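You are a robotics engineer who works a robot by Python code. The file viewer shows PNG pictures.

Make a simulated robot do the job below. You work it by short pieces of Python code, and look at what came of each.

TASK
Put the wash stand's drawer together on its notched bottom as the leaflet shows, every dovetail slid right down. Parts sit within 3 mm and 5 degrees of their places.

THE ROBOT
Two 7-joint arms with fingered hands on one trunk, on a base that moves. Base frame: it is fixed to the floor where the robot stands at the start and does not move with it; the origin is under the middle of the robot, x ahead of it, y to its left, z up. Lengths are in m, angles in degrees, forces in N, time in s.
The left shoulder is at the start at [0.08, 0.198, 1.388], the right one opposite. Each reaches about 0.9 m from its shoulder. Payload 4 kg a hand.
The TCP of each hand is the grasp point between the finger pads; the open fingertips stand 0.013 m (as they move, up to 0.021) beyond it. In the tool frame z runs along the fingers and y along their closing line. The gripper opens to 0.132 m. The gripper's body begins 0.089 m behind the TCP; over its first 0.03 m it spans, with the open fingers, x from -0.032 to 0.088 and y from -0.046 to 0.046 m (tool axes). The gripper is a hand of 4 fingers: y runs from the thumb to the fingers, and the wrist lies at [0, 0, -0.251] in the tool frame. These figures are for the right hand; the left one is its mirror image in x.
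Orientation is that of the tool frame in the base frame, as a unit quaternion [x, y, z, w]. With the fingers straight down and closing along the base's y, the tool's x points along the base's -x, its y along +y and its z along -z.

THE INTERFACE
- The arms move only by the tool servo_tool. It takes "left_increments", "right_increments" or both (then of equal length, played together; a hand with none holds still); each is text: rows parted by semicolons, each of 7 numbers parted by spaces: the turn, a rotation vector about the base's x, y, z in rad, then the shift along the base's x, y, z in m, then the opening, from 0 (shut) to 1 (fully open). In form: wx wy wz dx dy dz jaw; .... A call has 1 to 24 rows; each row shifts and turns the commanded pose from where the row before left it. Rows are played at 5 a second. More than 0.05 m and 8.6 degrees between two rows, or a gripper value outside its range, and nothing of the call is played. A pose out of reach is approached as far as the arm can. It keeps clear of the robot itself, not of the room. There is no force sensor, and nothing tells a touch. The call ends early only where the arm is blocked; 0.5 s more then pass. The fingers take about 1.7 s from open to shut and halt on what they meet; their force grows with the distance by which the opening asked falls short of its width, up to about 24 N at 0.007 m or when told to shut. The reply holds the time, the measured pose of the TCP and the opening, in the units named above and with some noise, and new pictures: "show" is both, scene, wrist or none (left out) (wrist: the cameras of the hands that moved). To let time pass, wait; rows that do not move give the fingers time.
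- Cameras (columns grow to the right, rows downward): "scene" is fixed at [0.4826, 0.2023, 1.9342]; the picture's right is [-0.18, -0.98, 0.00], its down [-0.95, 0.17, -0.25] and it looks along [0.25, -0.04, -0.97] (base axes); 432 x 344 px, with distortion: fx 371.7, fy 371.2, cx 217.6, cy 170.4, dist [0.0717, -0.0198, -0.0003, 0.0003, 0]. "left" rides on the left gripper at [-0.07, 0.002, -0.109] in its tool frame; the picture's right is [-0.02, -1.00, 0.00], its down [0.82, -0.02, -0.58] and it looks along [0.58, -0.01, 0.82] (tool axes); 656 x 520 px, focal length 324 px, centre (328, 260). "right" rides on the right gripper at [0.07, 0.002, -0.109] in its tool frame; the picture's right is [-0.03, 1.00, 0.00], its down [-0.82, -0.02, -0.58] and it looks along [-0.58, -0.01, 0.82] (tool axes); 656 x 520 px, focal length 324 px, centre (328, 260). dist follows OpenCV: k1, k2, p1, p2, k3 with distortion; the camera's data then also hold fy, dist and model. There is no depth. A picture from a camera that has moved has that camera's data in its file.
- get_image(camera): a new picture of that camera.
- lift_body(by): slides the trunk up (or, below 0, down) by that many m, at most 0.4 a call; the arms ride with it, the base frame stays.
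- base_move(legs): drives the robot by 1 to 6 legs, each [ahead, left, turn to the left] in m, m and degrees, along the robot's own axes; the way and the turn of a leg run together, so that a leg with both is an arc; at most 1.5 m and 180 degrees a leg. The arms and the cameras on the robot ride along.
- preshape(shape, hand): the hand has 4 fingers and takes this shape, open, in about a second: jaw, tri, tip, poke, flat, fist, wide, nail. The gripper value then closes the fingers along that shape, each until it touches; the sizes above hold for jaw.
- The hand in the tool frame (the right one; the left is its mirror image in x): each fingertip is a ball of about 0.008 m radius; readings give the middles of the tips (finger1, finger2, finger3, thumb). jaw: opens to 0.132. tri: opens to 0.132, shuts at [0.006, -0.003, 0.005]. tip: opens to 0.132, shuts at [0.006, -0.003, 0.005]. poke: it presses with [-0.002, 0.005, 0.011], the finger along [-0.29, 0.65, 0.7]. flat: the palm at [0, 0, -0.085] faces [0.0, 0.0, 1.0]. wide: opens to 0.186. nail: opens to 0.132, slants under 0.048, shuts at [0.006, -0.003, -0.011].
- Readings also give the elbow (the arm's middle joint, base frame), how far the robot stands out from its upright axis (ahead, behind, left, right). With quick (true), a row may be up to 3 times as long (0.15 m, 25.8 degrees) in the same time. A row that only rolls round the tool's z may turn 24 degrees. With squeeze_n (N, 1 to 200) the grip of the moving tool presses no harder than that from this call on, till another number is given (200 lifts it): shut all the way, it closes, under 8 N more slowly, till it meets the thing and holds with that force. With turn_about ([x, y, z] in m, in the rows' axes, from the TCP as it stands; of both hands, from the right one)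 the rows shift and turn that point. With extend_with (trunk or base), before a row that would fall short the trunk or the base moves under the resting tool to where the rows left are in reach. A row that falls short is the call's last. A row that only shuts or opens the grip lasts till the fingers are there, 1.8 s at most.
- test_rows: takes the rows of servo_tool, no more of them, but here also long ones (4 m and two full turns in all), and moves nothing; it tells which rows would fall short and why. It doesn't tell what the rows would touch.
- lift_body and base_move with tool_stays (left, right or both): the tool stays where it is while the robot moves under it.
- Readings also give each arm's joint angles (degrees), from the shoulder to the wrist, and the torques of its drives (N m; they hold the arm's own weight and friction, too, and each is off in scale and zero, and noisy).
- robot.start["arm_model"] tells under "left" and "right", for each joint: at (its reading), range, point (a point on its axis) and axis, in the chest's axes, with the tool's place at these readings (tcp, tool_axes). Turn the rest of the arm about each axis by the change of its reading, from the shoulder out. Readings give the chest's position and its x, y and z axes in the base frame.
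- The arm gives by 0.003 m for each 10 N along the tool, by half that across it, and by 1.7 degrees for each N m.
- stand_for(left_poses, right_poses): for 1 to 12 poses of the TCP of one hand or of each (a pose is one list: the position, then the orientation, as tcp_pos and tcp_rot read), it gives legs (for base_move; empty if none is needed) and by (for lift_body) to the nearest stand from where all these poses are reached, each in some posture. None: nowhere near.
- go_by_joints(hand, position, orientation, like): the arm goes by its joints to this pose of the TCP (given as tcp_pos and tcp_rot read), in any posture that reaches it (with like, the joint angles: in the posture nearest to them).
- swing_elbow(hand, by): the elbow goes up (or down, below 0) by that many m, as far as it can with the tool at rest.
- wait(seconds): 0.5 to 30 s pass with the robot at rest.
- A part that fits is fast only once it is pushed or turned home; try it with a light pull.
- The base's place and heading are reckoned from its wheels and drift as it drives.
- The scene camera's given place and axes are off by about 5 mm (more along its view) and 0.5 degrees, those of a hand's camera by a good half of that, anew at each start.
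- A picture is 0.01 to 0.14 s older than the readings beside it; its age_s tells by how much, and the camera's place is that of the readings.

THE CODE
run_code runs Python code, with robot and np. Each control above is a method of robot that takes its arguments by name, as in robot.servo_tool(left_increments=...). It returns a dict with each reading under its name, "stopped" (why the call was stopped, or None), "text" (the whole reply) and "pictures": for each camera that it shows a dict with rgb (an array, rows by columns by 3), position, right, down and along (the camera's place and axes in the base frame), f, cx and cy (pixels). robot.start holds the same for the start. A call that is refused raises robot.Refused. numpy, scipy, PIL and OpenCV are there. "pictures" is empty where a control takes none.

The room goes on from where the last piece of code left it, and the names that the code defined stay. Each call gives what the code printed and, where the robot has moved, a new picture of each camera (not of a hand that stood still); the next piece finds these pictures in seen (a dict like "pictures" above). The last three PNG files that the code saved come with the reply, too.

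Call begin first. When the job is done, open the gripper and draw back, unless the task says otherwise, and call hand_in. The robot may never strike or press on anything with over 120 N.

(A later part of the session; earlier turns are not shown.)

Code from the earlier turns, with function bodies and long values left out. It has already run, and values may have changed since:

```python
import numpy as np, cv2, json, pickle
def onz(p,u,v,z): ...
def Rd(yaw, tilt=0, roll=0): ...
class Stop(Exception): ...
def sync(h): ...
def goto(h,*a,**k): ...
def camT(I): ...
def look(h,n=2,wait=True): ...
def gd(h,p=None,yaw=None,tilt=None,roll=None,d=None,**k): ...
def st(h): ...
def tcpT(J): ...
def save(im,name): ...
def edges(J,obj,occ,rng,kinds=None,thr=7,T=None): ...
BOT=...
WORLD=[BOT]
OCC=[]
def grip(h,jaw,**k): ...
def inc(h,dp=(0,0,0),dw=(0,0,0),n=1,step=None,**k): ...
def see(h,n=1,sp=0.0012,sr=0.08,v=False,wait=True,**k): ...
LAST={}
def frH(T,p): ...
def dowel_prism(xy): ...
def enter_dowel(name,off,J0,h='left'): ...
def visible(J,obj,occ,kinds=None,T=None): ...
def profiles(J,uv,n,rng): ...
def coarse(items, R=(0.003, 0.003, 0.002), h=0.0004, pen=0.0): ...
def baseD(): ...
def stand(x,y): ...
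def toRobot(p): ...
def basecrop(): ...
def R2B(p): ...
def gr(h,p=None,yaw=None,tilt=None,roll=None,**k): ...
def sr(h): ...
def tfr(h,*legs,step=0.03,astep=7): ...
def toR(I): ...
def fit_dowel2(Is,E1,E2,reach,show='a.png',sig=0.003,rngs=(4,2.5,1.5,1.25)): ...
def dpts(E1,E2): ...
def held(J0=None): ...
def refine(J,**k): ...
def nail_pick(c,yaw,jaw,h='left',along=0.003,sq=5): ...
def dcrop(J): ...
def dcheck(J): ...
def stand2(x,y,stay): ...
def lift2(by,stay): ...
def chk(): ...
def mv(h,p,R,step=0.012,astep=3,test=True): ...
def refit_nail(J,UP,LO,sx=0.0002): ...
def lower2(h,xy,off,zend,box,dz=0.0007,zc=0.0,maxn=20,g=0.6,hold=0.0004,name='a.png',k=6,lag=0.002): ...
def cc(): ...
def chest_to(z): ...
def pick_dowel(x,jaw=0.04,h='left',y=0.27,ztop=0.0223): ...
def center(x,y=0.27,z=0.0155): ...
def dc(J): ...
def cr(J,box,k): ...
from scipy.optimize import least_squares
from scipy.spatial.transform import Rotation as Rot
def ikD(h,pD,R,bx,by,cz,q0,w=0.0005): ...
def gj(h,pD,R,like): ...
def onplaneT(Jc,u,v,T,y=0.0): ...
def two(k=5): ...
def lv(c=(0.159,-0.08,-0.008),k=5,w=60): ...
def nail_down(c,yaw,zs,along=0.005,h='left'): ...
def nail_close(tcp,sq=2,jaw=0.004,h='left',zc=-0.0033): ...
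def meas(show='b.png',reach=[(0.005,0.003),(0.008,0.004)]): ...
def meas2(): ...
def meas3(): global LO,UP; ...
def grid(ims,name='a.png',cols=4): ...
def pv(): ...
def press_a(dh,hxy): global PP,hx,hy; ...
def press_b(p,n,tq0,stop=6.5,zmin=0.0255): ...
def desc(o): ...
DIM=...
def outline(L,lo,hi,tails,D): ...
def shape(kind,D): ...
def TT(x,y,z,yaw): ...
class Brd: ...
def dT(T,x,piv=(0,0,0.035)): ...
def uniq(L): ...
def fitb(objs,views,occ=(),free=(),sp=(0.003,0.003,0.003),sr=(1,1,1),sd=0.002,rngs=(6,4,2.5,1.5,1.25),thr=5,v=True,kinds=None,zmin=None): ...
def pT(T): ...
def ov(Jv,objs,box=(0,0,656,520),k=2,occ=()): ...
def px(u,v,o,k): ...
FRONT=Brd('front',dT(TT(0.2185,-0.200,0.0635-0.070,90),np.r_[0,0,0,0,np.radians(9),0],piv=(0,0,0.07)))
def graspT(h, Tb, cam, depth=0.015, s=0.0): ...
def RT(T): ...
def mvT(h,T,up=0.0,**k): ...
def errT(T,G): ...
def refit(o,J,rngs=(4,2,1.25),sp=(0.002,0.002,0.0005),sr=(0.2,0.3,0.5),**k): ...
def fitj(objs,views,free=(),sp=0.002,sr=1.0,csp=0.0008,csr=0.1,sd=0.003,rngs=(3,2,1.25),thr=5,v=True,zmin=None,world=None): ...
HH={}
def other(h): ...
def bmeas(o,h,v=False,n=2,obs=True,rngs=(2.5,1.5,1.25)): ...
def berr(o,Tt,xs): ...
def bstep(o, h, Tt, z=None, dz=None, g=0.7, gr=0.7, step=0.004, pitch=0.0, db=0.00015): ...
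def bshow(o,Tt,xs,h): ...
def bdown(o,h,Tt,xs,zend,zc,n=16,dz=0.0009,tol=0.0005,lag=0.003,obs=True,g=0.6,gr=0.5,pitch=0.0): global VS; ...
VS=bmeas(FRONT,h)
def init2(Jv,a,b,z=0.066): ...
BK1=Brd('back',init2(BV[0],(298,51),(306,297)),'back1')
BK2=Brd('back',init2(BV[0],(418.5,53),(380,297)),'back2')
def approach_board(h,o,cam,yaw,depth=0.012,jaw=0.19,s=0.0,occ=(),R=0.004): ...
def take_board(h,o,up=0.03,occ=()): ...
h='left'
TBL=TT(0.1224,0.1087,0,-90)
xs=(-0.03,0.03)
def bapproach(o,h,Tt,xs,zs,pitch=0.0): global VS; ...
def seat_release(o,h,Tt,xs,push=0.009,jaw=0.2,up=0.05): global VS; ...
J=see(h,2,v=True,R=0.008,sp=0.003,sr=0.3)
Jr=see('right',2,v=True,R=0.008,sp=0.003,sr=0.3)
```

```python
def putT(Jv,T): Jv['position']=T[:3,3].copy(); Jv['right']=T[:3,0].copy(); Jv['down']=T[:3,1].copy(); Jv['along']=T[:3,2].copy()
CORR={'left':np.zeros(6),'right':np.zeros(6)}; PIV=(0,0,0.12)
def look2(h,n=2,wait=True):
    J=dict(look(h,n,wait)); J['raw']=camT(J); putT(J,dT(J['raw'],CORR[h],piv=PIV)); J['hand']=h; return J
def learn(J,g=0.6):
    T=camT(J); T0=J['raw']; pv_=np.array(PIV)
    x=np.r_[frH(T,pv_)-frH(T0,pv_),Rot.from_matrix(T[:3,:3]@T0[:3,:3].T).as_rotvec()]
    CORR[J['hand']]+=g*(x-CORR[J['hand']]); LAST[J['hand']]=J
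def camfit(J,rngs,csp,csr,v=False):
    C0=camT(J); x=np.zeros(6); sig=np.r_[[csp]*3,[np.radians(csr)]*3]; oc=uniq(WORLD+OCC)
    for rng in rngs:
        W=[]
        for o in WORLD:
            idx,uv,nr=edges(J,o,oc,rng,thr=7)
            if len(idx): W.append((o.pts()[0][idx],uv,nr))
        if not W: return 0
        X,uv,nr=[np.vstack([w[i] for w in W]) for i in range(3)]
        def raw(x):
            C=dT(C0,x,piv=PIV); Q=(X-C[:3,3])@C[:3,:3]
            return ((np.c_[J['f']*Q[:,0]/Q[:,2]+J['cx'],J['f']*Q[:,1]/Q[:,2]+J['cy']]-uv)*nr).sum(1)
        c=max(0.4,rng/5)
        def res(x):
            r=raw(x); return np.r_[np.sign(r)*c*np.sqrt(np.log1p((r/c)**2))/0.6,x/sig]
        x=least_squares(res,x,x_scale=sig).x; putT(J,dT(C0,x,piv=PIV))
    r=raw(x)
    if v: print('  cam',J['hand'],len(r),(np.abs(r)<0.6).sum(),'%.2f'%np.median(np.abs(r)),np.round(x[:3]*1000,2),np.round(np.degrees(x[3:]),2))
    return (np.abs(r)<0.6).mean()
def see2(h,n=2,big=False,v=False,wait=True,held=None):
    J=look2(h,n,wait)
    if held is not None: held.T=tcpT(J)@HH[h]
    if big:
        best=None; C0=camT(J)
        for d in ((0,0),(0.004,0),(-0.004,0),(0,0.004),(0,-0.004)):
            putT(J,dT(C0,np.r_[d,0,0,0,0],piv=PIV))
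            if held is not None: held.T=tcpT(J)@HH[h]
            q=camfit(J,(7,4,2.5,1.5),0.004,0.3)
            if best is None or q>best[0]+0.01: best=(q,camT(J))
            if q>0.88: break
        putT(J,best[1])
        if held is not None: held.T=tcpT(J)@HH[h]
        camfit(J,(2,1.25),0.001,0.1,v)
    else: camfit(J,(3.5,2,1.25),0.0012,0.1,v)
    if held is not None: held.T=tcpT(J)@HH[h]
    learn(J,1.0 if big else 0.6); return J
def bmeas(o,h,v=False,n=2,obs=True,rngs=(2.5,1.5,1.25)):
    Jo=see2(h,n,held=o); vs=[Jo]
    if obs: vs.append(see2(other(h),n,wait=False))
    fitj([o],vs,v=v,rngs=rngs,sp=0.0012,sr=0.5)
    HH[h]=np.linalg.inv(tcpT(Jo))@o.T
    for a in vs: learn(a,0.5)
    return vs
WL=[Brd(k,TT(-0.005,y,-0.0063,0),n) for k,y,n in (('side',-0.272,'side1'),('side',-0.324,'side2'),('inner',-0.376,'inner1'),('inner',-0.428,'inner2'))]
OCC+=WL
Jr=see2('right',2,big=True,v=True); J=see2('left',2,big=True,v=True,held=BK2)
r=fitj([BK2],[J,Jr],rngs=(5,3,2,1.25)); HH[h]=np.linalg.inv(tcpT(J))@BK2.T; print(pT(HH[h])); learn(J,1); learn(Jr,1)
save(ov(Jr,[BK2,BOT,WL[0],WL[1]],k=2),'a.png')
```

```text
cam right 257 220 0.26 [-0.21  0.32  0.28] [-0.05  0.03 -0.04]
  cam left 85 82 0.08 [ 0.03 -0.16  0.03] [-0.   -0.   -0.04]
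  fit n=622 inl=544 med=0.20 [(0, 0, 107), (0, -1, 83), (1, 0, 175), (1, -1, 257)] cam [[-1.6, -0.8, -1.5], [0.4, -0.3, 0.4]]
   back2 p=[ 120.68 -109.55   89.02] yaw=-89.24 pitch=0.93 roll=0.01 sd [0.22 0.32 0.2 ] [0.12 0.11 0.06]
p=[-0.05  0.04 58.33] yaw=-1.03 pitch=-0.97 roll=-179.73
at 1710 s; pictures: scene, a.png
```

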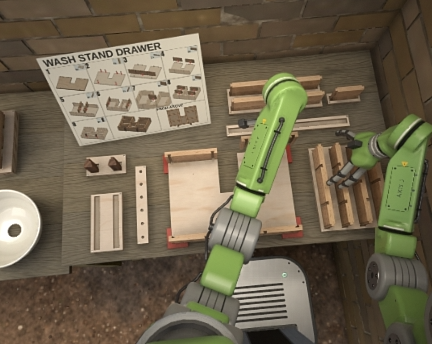

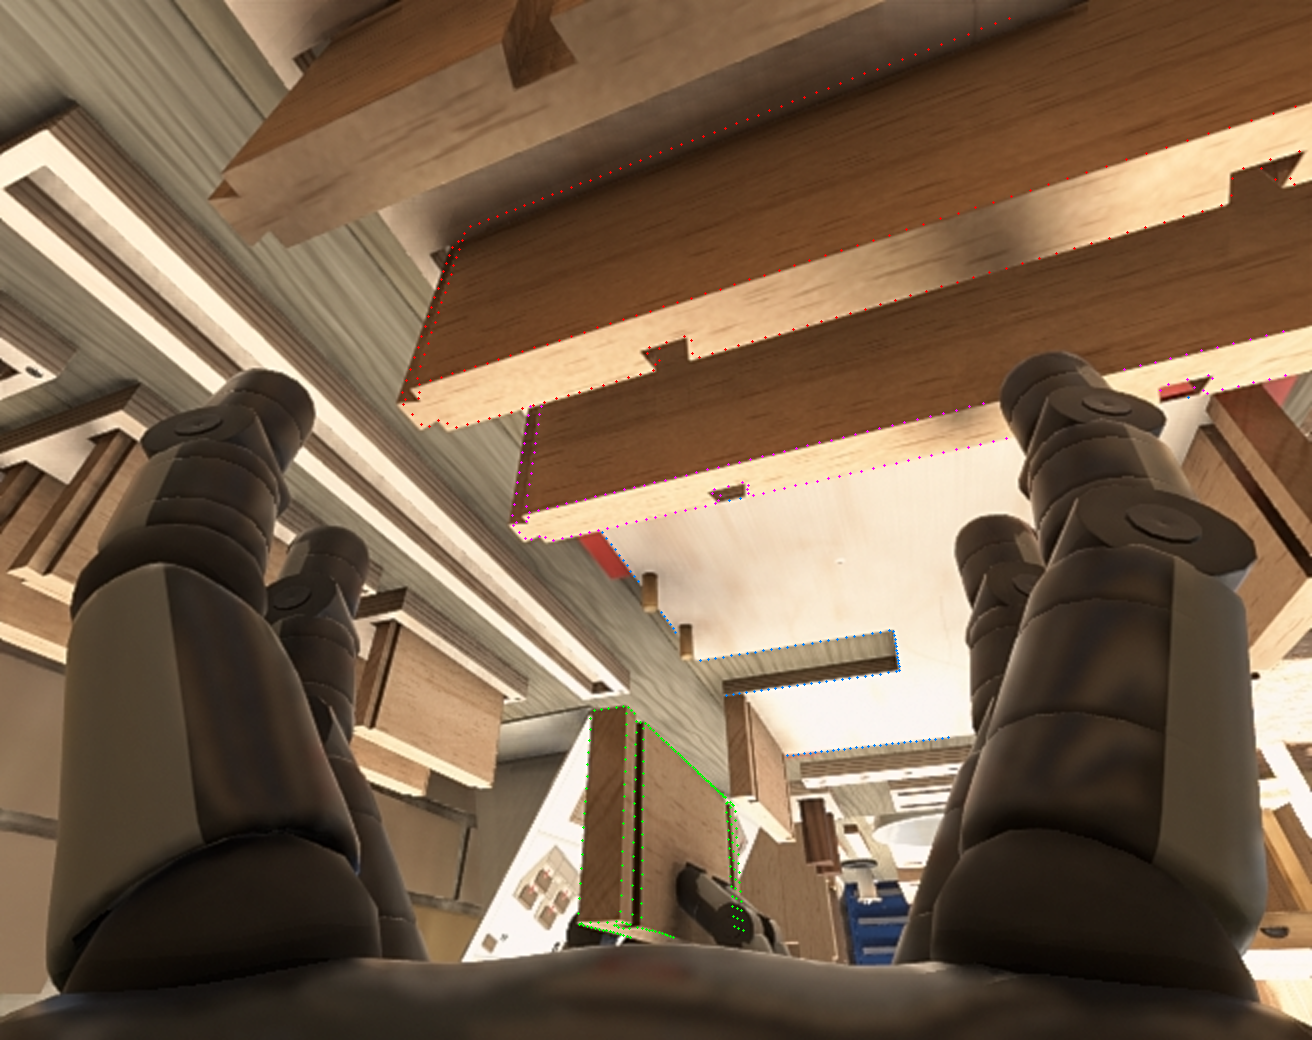

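```python
gd('right',d=(0.0,0.035,0.0),step=0.015)
TBR=TT(0.1224,-0.1087,0,-90)
bapproach(BK2,h,TBR,xs,(0.05,0.033,0.027,0.024))
VS=bmeas(BK2,h,v=True)
save(ov(VS[1],[BK2,BOT,BK1],(200,180,460,460),4),'a.png'); save(ov(VS[0],[BK2,BOT,FRONT],k=2),'b.png')
```

```text
[[-2.12, -0.85, 89.51], [-1.33, -0.84, 88.53]] roll 0.00 [15.2 11.5  6.8]
   [[-0.2, -1.12, 51.02], [-0.53, -1.11, 50.26]] roll -0.36 [15.3 11.3  7.3]
   [[-0.71, -1.06, 33.58], [-0.53, -1.05, 33.2]] roll -0.18 [15.2 11.3  7.1]
   [[-1.13, -1.24, 26.74], [-1.46, -1.24, 26.85]] roll -0.33 [14.9 11.2  7. ]
   [[0.8, 0.53, 24.07], [1.0, 0.53, 24.22]] roll 0.33 [15.1 11.1  6.8]
  fit n=744 inl=640 med=0.19 [(0, 0, 102), (0, -1, 11), (1, 0, 244), (1, -1, 387)] cam [[-0.5, 0.0, 0.0], [0.1, -0.1, 0.1]]
   back2 p=[ 123.32 -108.15   24.14] yaw=-89.83 pitch=-0.16 roll=0.36 sd [0.19 0.27 0.16] [0.08 0.11 0.07]
at 1718 s; pictures: scene, right, left, a.png, b.png
```

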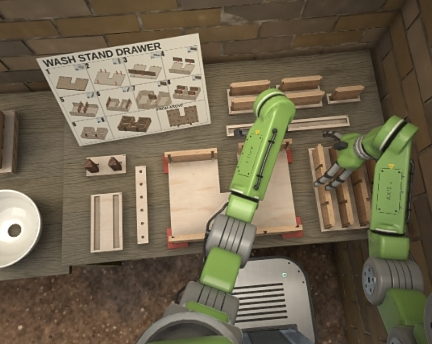

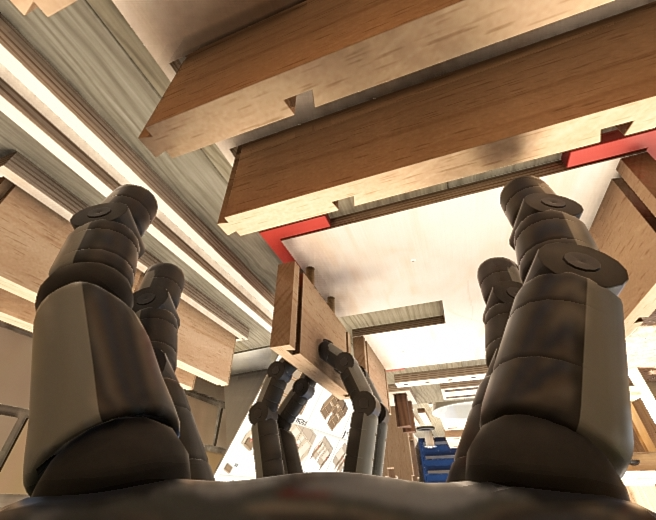

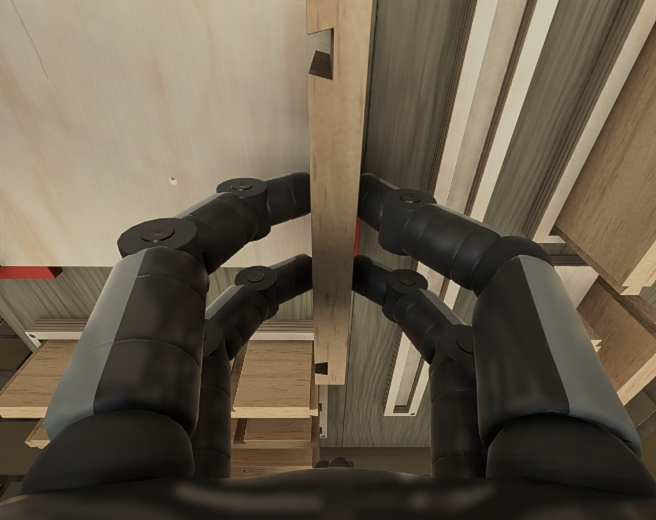

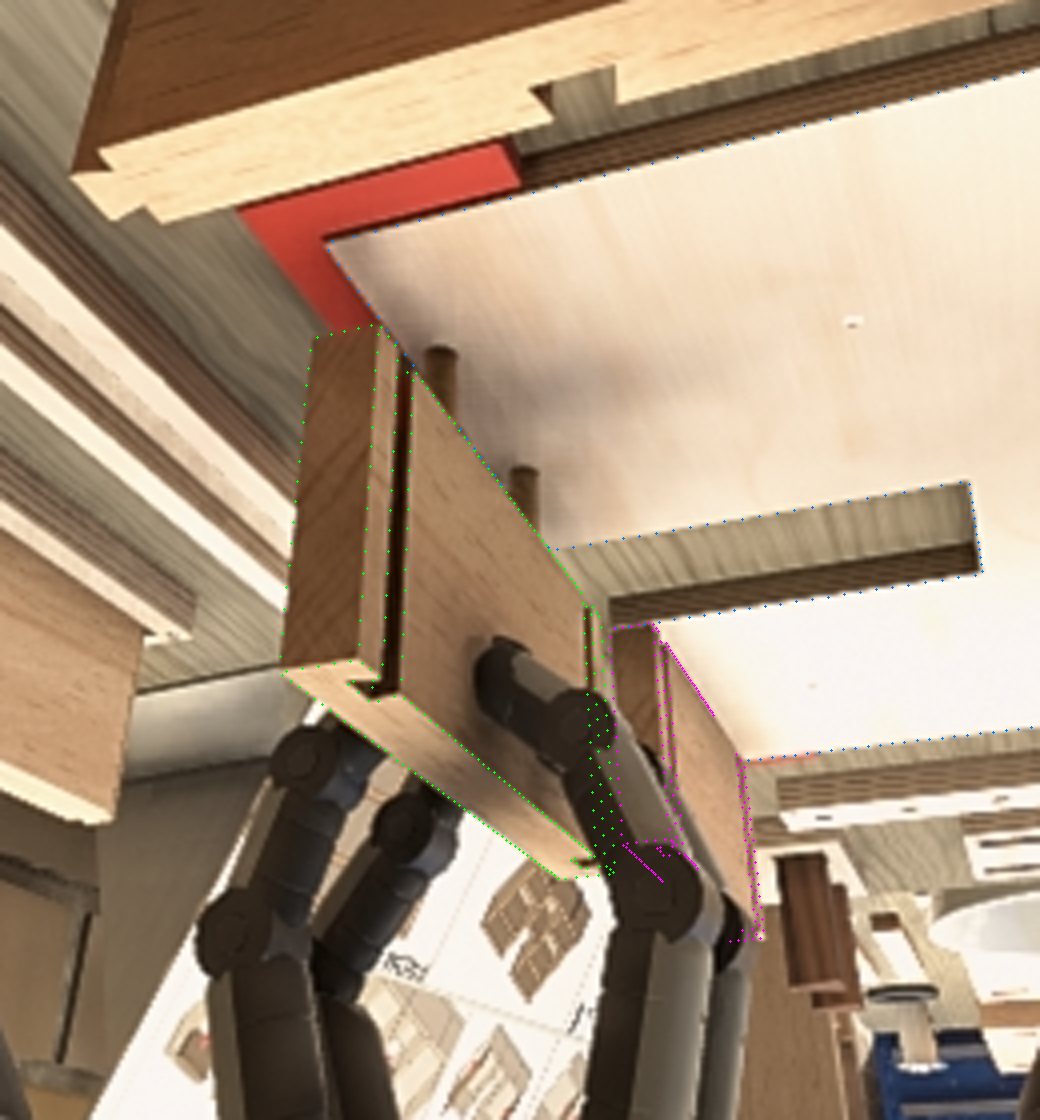

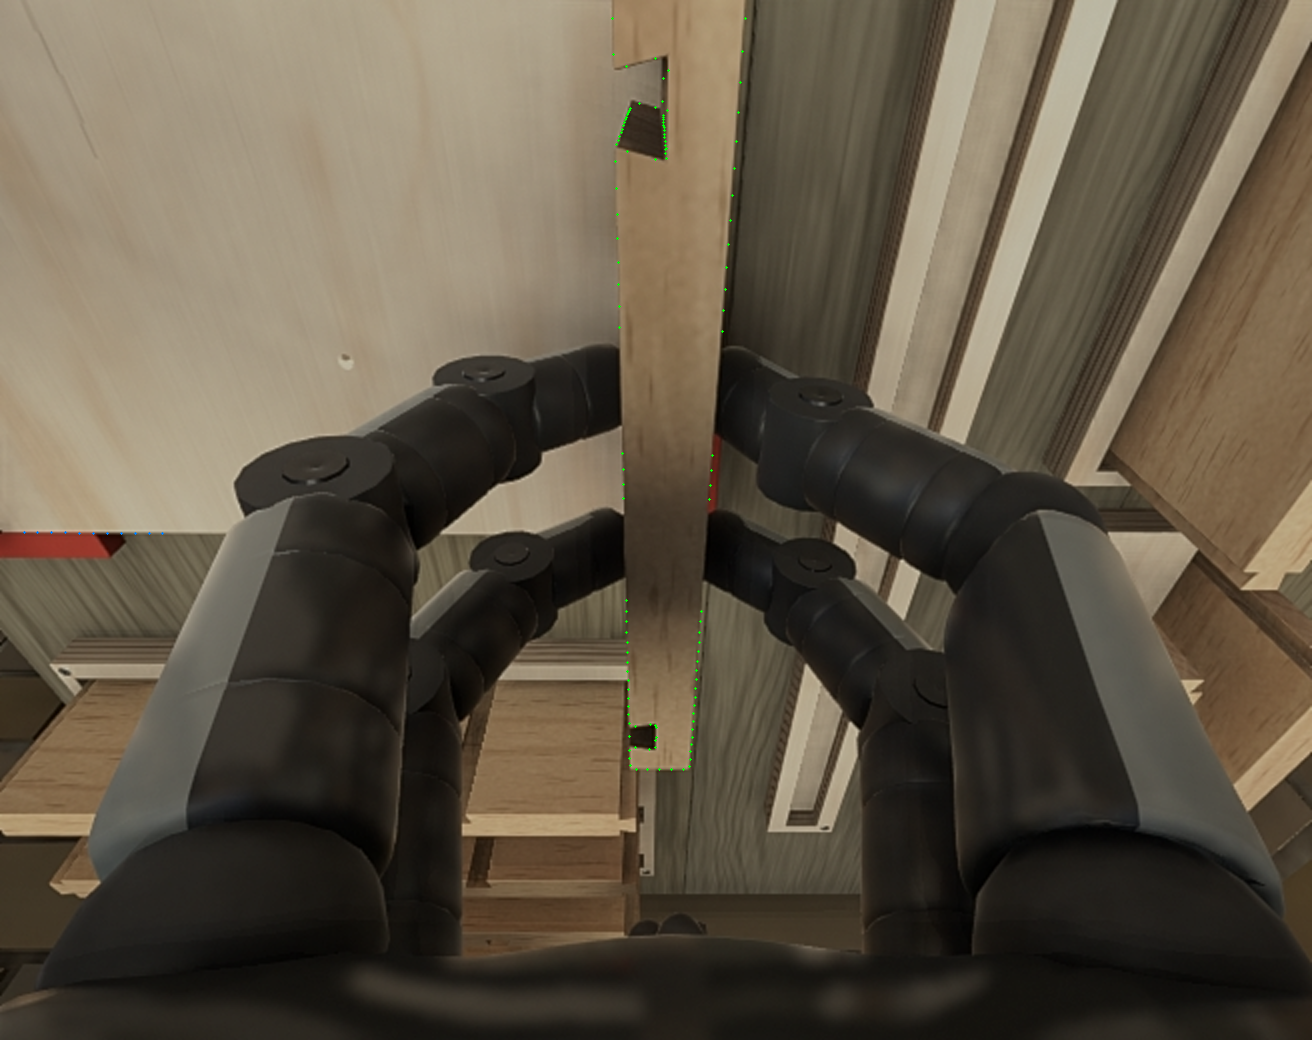

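```python
r1=bdown(BK2,h,TBR,xs,0.016,0.0198,n=20); print(r1)
if r1=='there':
    print(bdown(BK2,h,TBR,xs,0.0004,0.03,n=14,dz=0.0025,lag=0.008,g=0.4,gr=0.5))
```

```text
[[-0.03, 0.25, 22.93], [0.13, 0.25, 23.03]] roll 0.29 [15.2 11.2  7. ]
   [[-0.03, 0.24, 22.95], [0.12, 0.24, 23.06]] roll 0.26 [15.3 11.6  7.1]
   [[-0.13, 0.84, 21.24], [-0.37, 0.84, 20.91]] roll -0.03 [15.9 11.2  7.1]
   [[-0.08, 1.1, 21.12], [-0.32, 1.1, 20.78]] roll -0.07 [15.1 11.   6.7]
   [[-0.0, -0.19, 20.73], [-0.2, -0.19, 20.88]] roll -0.19 [15.3 11.2  7.2]
   [[0.07, -0.89, 19.72], [-0.15, -0.89, 19.88]] roll -0.15 [15.  11.   7.2]
   [[0.12, -0.25, 19.61], [0.26, -0.25, 19.5]] roll 0.06 [14.6 11.3  7. ]
   [[0.02, -0.39, 18.74], [-0.01, -0.39, 18.75]] roll 0.20 [15.2 11.3  7. ]
   [[0.23, 0.82, 17.66], [0.24, 0.82, 17.76]] roll 0.18 [15.3 11.1  7.2]
   [[-0.04, -0.42, 17.19], [-0.39, -0.42, 17.27]] roll 0.02 [15.2 11.2  6.6]
   [[0.22, -0.26, 16.87], [-0.09, -0.26, 16.72]] roll 0.13 [14.5 11.   6.8]
   [[0.19, -0.18, 15.09], [0.23, -0.18, 15.08]] roll -0.42 [15.7 10.8  7.3]
there
   [[-0.09, -0.01, 12.94], [-0.12, -0.01, 13.21]] roll -0.05 [14.8 10.9  7.1]
   [[-0.08, -0.15, 10.59], [-0.11, -0.15, 10.54]] roll -0.10 [15.2 11.1  7.1]
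   [[-0.29, 0.16, 8.32], [-0.14, 0.16, 8.12]] roll 0.63 [14.4 10.4  7.1]
   [[-0.43, -0.06, 5.72], [-0.34, -0.06, 5.39]] roll 0.50 [14.9 11.1  7.1]
   [[-0.42, 0.46, 2.78], [-0.28, 0.46, 2.88]] roll -0.30 [15.5 11.   6.8]
   [[0.02, 0.1, 0.16], [0.03, 0.1, 0.01]] roll -0.27 [15.7 11.4  7.1]
there
at 1737 s; pictures: scene, left
```

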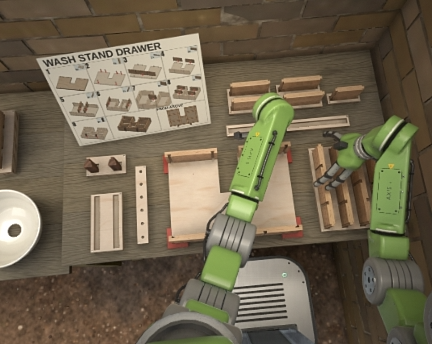

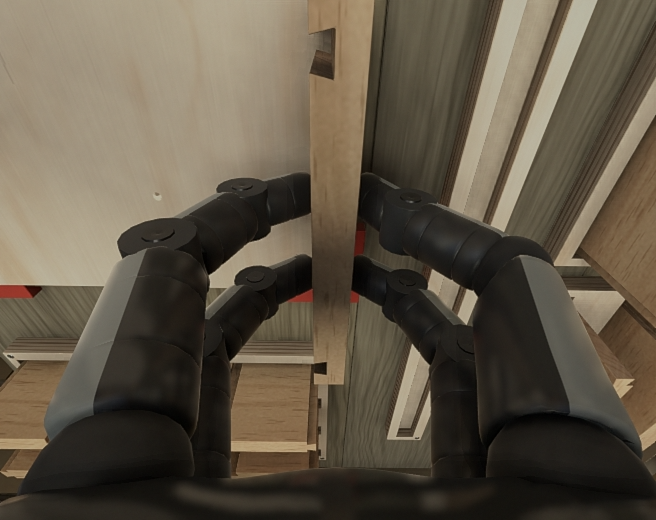

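```python
import inspect
print(pT(TBR) if callable(pT) else None)
try:
    seat_release(BK2,'left',TBR,(-0.03,0.03),push=0.006)
except Stop as e:
    print('STOP',e)
print([o.name for o in WORLD], [getattr(o,'name',None) for o in OCC])
st('left'); st('right')
```

```text
p=[ 122.4 -108.7    0. ] yaw=-90.00 pitch=0.00 roll=0.00
   [[0.08, 0.22, 0.04], [0.15, 0.22, -0.04]] roll -0.57 [11.8  7.3  4.7]
  fit n=680 inl=592 med=0.19 [(0, 0, 18), (0, -1, 38), (1, 0, 249), (1, -1, 375)] cam [[0.1, 0.7, 1.7], [0.1, 0.8, -0.9]]
   back2 p=[ 122.73 -109.3     0.26] yaw=-89.97 pitch=0.01 roll=0.31 sd [0.2  0.3  0.19] [0.1  0.12 0.08]
   [[0.31, -0.6, 0.26], [0.34, -0.6, 0.25]] roll 0.31 [14.7 11.1  7.2]
['bottom', 'strip', 'front', 'back1', 'back2'] ['', '', '', '', '', '', 'side1', 'side2', 'inner1', 'inner2']
left t=1743.0 D=[ 124.7 -104.   108.4] ang=[-270.2    1.8    0.1] err=[ 2.2  3.7 -0.1] w=26.4 q=[-24.3, 11.4, 40.5, 53.7, 50.1, -132.2, -107.8] el=[-0.16  0.03  0.32]
right t=1743.0 D=[  58.4 -272.8   98.1] ang=[ 72.2 -18.1   0. ] err=[-1.6  2.2 -1.9] w=131.3 q=[9.0, -23.5, 57.4, 73.7, 151.0, 130.5, -32.5] el=[-0.27 -0.31  0.28]
at 1743 s; pictures: scene, left
```

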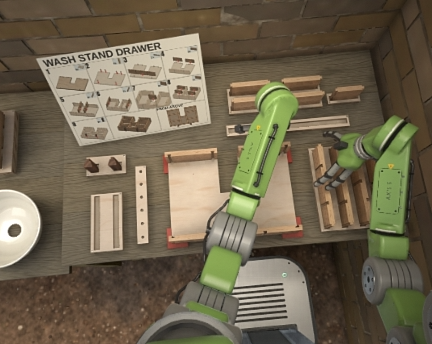

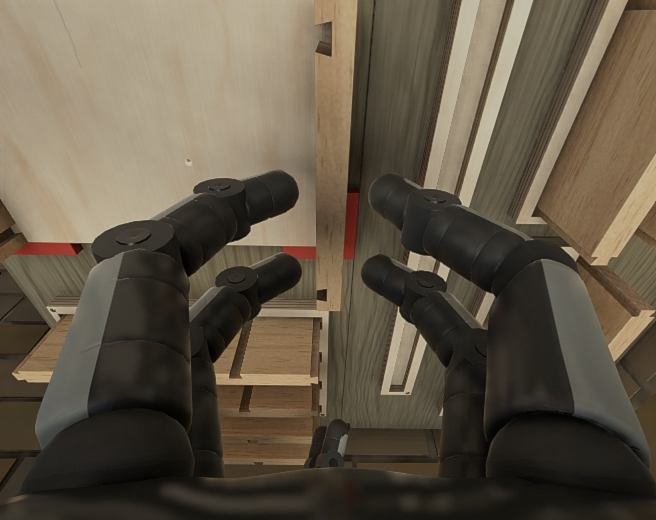

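```python
print(ikD.__doc__, gd.__doc__)
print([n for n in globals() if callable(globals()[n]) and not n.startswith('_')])
print(baseD())
for w in WL: print(w.name, w.kind, pT(w.T))
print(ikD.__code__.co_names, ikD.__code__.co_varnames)
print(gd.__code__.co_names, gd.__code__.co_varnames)
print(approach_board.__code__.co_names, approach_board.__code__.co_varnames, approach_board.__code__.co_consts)
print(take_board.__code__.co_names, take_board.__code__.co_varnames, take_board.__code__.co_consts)
```

```text
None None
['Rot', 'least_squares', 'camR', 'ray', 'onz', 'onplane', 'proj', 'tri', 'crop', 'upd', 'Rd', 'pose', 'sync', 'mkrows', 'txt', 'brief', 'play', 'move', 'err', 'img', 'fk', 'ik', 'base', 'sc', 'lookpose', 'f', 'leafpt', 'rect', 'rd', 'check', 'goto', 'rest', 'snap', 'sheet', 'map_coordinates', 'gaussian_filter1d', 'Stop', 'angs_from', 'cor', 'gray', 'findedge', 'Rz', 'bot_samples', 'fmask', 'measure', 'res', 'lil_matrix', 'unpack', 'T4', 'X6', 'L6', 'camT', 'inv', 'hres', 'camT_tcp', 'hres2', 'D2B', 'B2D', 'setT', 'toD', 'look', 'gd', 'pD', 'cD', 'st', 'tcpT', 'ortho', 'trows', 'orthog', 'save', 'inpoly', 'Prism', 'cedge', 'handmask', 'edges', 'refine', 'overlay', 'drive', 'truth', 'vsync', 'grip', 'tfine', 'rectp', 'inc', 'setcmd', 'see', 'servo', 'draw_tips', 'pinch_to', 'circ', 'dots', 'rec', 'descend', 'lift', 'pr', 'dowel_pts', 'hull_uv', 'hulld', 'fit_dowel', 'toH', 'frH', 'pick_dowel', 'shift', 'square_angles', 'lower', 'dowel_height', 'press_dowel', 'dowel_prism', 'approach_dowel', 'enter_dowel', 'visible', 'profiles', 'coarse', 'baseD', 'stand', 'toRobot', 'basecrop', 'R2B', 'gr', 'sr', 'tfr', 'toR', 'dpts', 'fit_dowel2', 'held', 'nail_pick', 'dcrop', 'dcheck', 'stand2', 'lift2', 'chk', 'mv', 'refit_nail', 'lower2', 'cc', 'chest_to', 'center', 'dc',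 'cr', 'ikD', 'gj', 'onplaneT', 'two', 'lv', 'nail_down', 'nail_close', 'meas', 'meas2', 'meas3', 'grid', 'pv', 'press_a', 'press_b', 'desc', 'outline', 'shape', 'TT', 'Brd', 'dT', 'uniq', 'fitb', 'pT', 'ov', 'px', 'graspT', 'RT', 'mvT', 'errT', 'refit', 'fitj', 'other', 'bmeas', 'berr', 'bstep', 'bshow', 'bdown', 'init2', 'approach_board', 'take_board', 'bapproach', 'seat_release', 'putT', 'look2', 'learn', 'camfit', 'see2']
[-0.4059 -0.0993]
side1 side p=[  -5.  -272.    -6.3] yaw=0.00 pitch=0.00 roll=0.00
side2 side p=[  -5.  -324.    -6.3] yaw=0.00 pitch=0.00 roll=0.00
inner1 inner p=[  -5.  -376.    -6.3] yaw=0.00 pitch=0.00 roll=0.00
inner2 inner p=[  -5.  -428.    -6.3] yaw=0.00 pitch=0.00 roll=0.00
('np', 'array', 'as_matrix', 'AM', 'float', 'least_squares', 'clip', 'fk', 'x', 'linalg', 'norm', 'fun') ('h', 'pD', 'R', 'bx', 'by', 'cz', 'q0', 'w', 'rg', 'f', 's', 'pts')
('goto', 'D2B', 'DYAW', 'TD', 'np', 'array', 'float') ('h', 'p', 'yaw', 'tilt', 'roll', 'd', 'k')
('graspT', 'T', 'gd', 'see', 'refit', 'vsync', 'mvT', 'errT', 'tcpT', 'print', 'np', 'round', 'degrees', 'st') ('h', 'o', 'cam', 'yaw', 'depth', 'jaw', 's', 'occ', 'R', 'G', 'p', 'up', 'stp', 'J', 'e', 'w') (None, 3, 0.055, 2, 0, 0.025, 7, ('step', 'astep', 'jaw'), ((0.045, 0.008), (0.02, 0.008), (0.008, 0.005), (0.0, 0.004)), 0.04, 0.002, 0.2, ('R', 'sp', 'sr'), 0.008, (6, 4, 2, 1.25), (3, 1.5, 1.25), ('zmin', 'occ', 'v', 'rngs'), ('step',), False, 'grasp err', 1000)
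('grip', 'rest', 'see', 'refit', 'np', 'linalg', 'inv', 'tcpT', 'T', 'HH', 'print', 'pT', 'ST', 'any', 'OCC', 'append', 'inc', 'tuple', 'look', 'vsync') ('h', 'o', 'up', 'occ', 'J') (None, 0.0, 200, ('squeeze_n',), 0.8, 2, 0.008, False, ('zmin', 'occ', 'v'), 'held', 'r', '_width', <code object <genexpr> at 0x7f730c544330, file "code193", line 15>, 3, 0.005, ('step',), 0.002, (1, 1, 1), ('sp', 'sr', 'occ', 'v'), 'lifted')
at 1743 s; pictures: none, as the robot has not moved
```

```python
import dis
r=ikD('right',np.array([-0.005,-0.428,0.055]),RT(0,0,0) if False else Rd(0,0,0),-0.406,-0.0995,1.385,[9.0, -23.5, 57.4, 73.7, 151.0, 130.5, -32.5])
print(r)
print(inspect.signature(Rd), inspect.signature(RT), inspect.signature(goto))
print(robot.start['arm_model']['right'])
```

```text
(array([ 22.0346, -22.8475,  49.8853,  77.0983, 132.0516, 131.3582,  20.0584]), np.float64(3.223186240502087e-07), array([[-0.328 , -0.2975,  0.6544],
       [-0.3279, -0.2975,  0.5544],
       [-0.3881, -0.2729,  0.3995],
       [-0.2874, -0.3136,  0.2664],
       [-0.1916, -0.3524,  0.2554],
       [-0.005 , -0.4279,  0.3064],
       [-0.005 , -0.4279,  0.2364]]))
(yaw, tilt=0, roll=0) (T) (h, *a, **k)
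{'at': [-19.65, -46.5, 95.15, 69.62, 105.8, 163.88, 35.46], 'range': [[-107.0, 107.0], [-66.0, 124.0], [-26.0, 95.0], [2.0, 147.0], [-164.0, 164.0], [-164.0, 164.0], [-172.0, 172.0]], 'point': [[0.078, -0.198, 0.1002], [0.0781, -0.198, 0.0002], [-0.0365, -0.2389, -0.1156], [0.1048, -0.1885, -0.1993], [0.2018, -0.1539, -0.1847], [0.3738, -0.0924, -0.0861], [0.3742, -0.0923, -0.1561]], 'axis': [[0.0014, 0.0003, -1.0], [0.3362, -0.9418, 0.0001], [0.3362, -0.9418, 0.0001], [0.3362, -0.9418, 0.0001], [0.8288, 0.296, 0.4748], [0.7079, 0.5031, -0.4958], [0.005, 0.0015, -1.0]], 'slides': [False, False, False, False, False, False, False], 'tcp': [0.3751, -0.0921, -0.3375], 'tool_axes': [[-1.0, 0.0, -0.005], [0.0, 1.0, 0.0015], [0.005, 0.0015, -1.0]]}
at 1743 s; pictures: none, as the robot has not moved
```

```python
sync('left'); sync('right')
gd('left',d=(0,0,0.05))
gd('right',d=(0,0,0.06))
gd('right',(-0.02,-0.36,0.165),yaw=30,tilt=-5)
gd('right',(-0.15,-0.375,0.14),yaw=0,tilt=0)
gd('left',(-0.005,-0.13,0.13),yaw=-270,tilt=10,jaw=1.0)
st('left'); st('right')
JL=see2('left',2,v=True); JR=see2('right',2,big=True,v=True)
save(ov(JL,WL,k=2),'a.png'); save(ov(JR,WL,k=2),'b.png')
```

```text
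right hand would fall short: row 1 (row 1: the arm would meet the robot's body; short by 0.108 m and 25.0 degrees; no clear posture reaches the last pose from here; it does with the base 0.071 m ahead and 0.071 to the left; it does with the tool turned by [-15.0, 2.0, 0.0] degrees about the base axes; with extend_with the robot looks for a place from which the rows are in reach)
NOT REACHABLE right [ 0.4992 -0.2292  0.9708] [-5.7722  0.      0.0453] 99 [0.]
Traceback (most recent call last):
  File "code206", line 5, in <module>
    gd('right',(-0.15,-0.375,0.14),yaw=0,tilt=0)
    ~~^^^^^^^^^^^^^^^^^^^^^^^^^^^^^^^^^^^^^^^^^^
Stop: move failed
at 1746 s; pictures: scene, right, left
```

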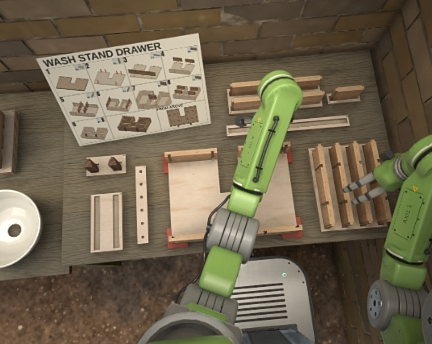

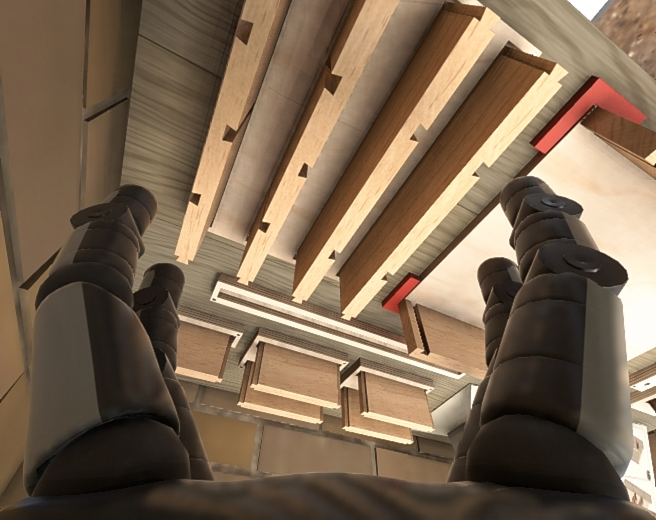

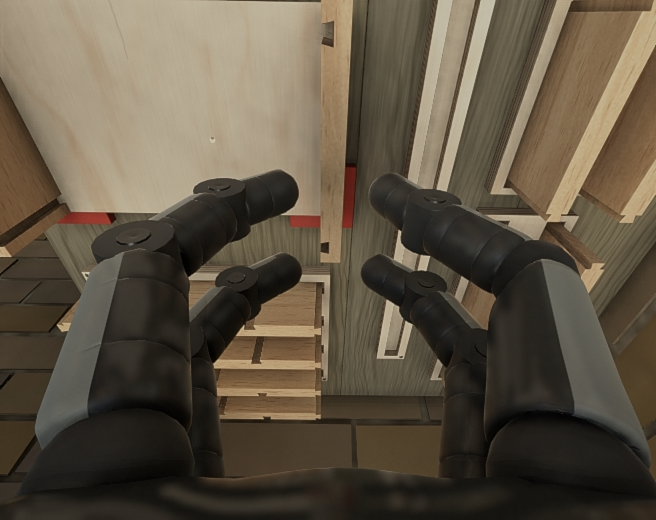

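```python
gd('left',(-0.005,-0.13,0.14),yaw=-270,tilt=10,jaw=1.0)
st('left'); st('right')
JL=see2('left',2,v=True); JR=see2('right',2,big=True,v=True)
save(ov(JL,WL,k=2),'a.png'); save(ov(JR,WL,k=2),'b.png')
```

```text
left t=1748.0 D=[  -4.7 -128.1  142.5] ang=[-269.9   10.     0.1] err=[0.3 1.9 2.5] w=132.0 q=[-30.7, -21.5, 64.4, 71.6, 63.3, -140.4, -92.5] el=[-0.26  0.06  0.3 ]
right t=1748.0 D=[ -18.7 -360.7  167.1] ang=[29.7 -4.8  0.1] err=[ 1.3 -0.7  2.1] w=131.3 q=[15.6, -41.8, 74.0, 86.5, 118.3, 154.1, -18.1] el=[-0.32 -0.3   0.3 ]
  cam left 317 291 0.13 [-0.54  1.48 -0.72] [ 0.04 -0.1  -0.13]
  cam right 315 283 0.16 [0.19 0.   0.04] [-0.01  0.03  0.02]
at 1749 s; pictures: scene, left, a.png, b.png
```

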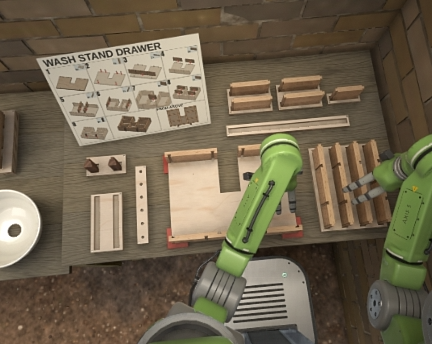

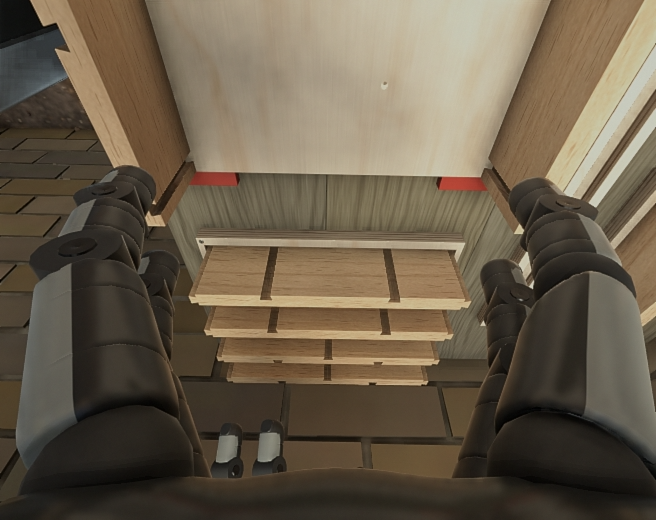

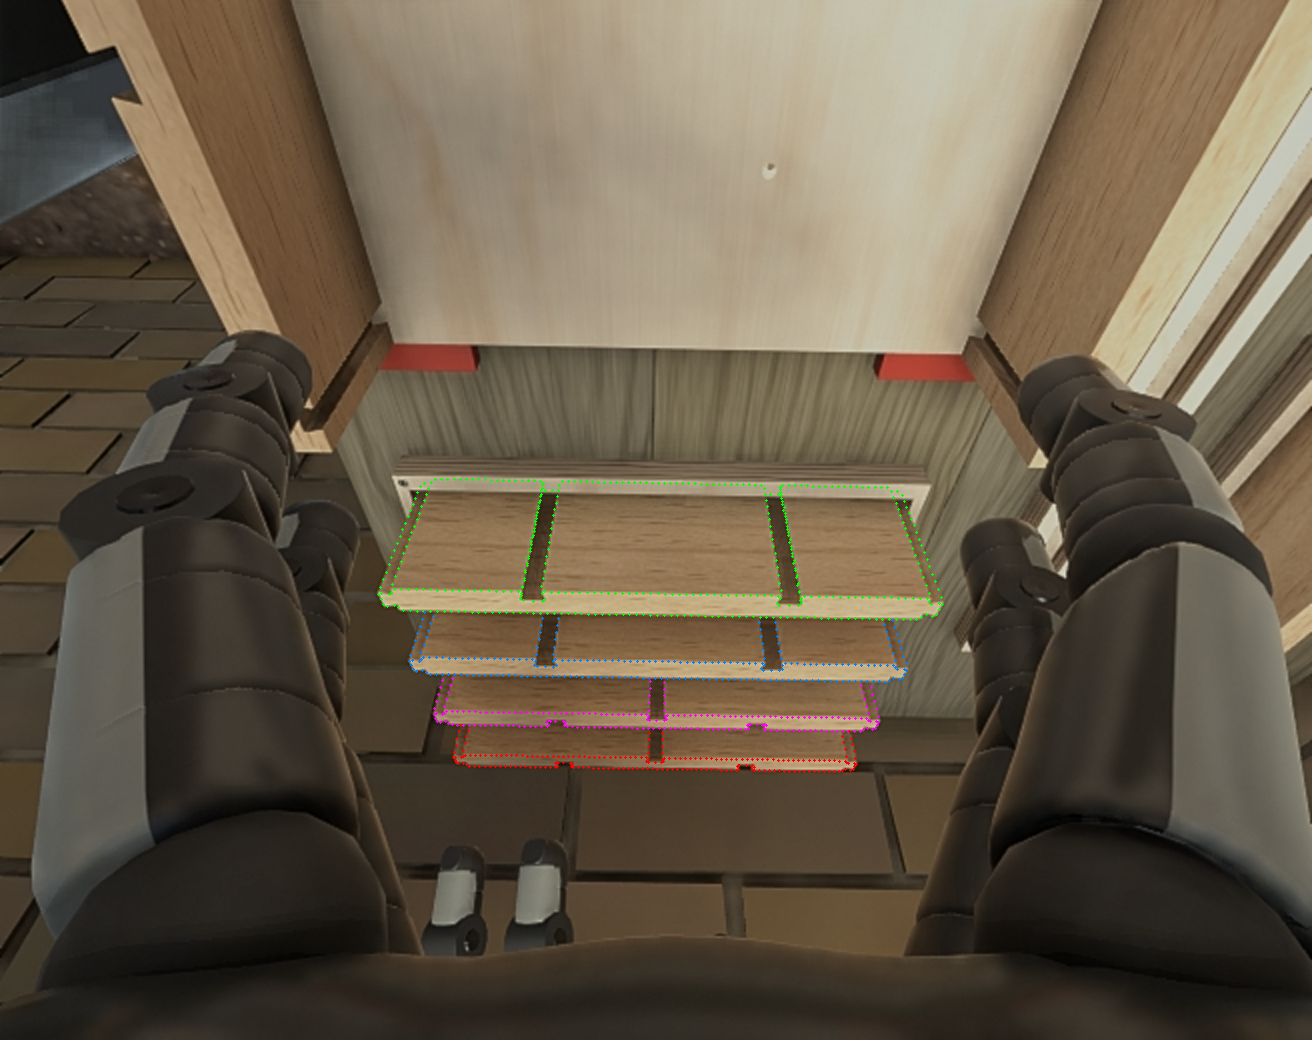

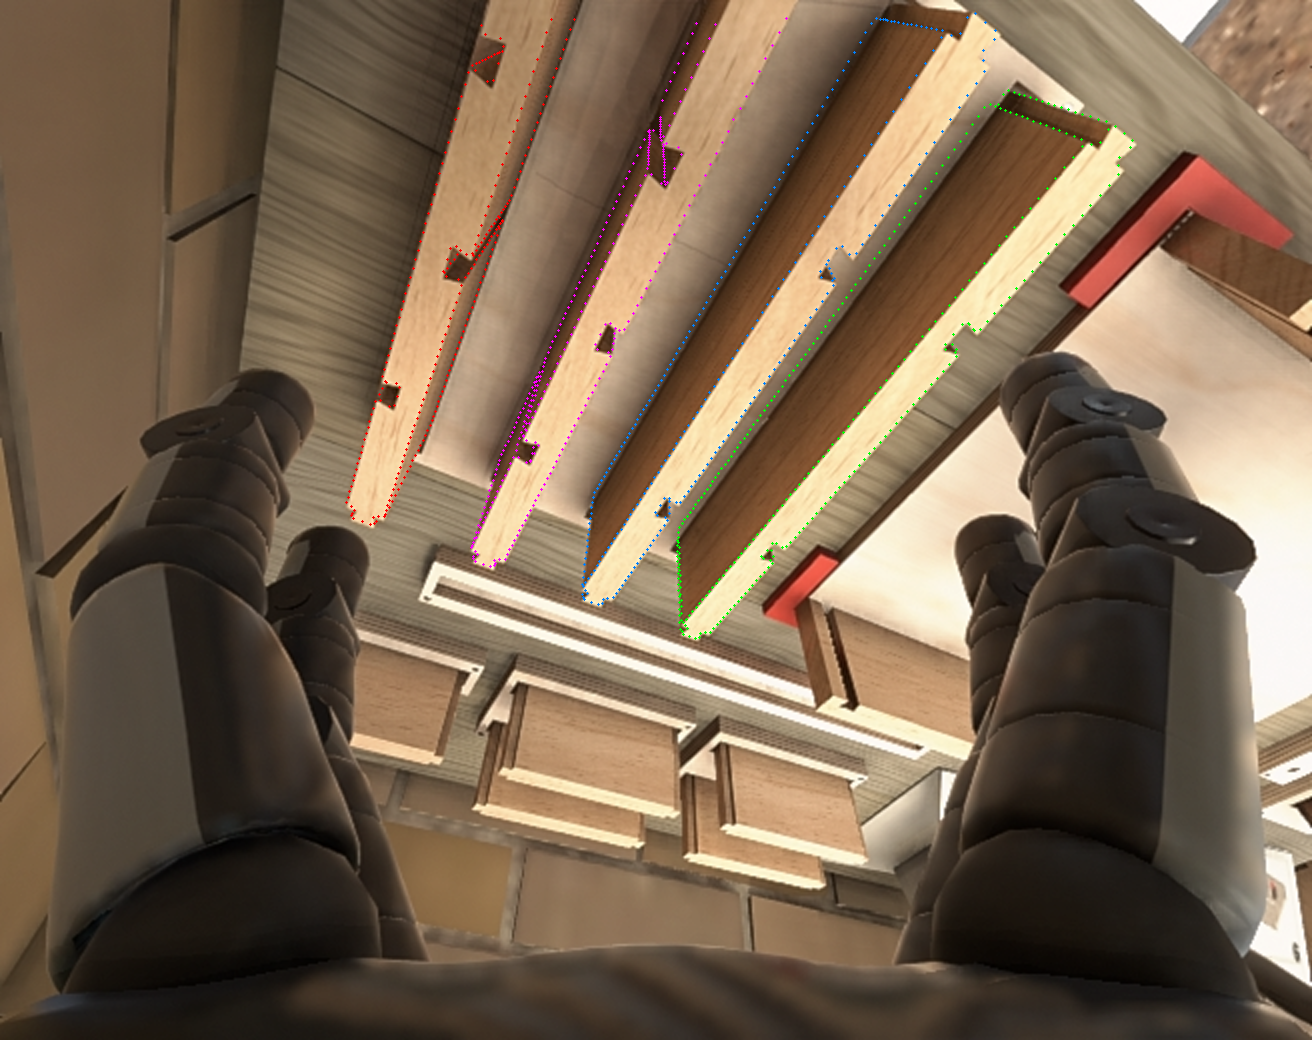

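```python
for w in WL:
    if any(w is o for o in OCC): OCC[:]=[o for o in OCC if o is not w]
fitj(WL,[JL,JR],free=('Lw','sw1','sw2','sm','dt'),zmin=0.008,rngs=(4,2.5,1.5,1.25))
print({k:round(v*1000,2) for k,v in DIM.items()})
for (u,v) in [(283/2,0),(262/2,180/2),(245/2,360/2)]:
    print(onz(JR,u,v,-0.012))
save(ov(JR,WL,box=(200,0,600,340),k=4),'b.png'); save(ov(JL,WL,box=(170,215,490,400),k=5),'a.png')
```

```text
fit n=2402 inl=2297 med=0.11 [(0, 0, 297), (0, 1, 232), (0, 2, 210), (0, 3, 200), (0, -1, 317), (1, 0, 230), (1, 1, 206), (1, 2, 210), (1, 3, 185), (1, -1, 315)] cam [[-0.1, 0.2, 0.0], [-0.0, -0.2, -0.6]]
   side1 p=[  -4.8  -272.11   -5.96] yaw=0.00 pitch=0.03 roll=-0.40 sd [0.07 0.13 0.12] [0.2  0.05 0.04]
   side2 p=[  -4.79 -323.95   -6.02] yaw=0.01 pitch=0.01 roll=-0.38 sd [0.09 0.18 0.15] [0.26 0.05 0.04]
   inner1 p=[  -4.71 -375.65   -6.15] yaw=0.03 pitch=-0.05 roll=-0.20 sd [0.13 0.14 0.19] [0.18 0.06 0.04]
   inner2 p=[  -4.56 -427.77   -6.24] yaw=0.09 pitch=-0.04 roll=-0.27 sd [0.15 0.14 0.23] [0.16 0.07 0.05]
   {'Lw': (228.58, 0.14), 'sw1': (54.91, 0.09), 'sw2': (-54.83, 0.08), 'sm': (0.03, 0.14), 'dt': (6.03, 0.07)}
{'t': 15.0, 'H': 70.0, 'wm': 8.0, 'wi': 11.0, 'ds': 6.4, 'wn': 7.0, 'wt': 10.0, 'dt': np.float64(6.03), 'Lf': 371.4, 'se': 172.25, 'si': 45.15, 'sp': 82.0, 'Lb': 154.1, 'Lw': np.float64(228.58), 'sw1': np.float64(54.91), 'sw2': np.float64(-54.83), 'sm': np.float64(0.03), 'Ld': 111.0, 'Ls': 73.8}
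[-0.0302 -0.5089 -0.012 ]
[ 0.0318 -0.5084 -0.012 ]
[ 0.117  -0.5062 -0.012 ]
at 1749 s; pictures: b.png, a.png
```

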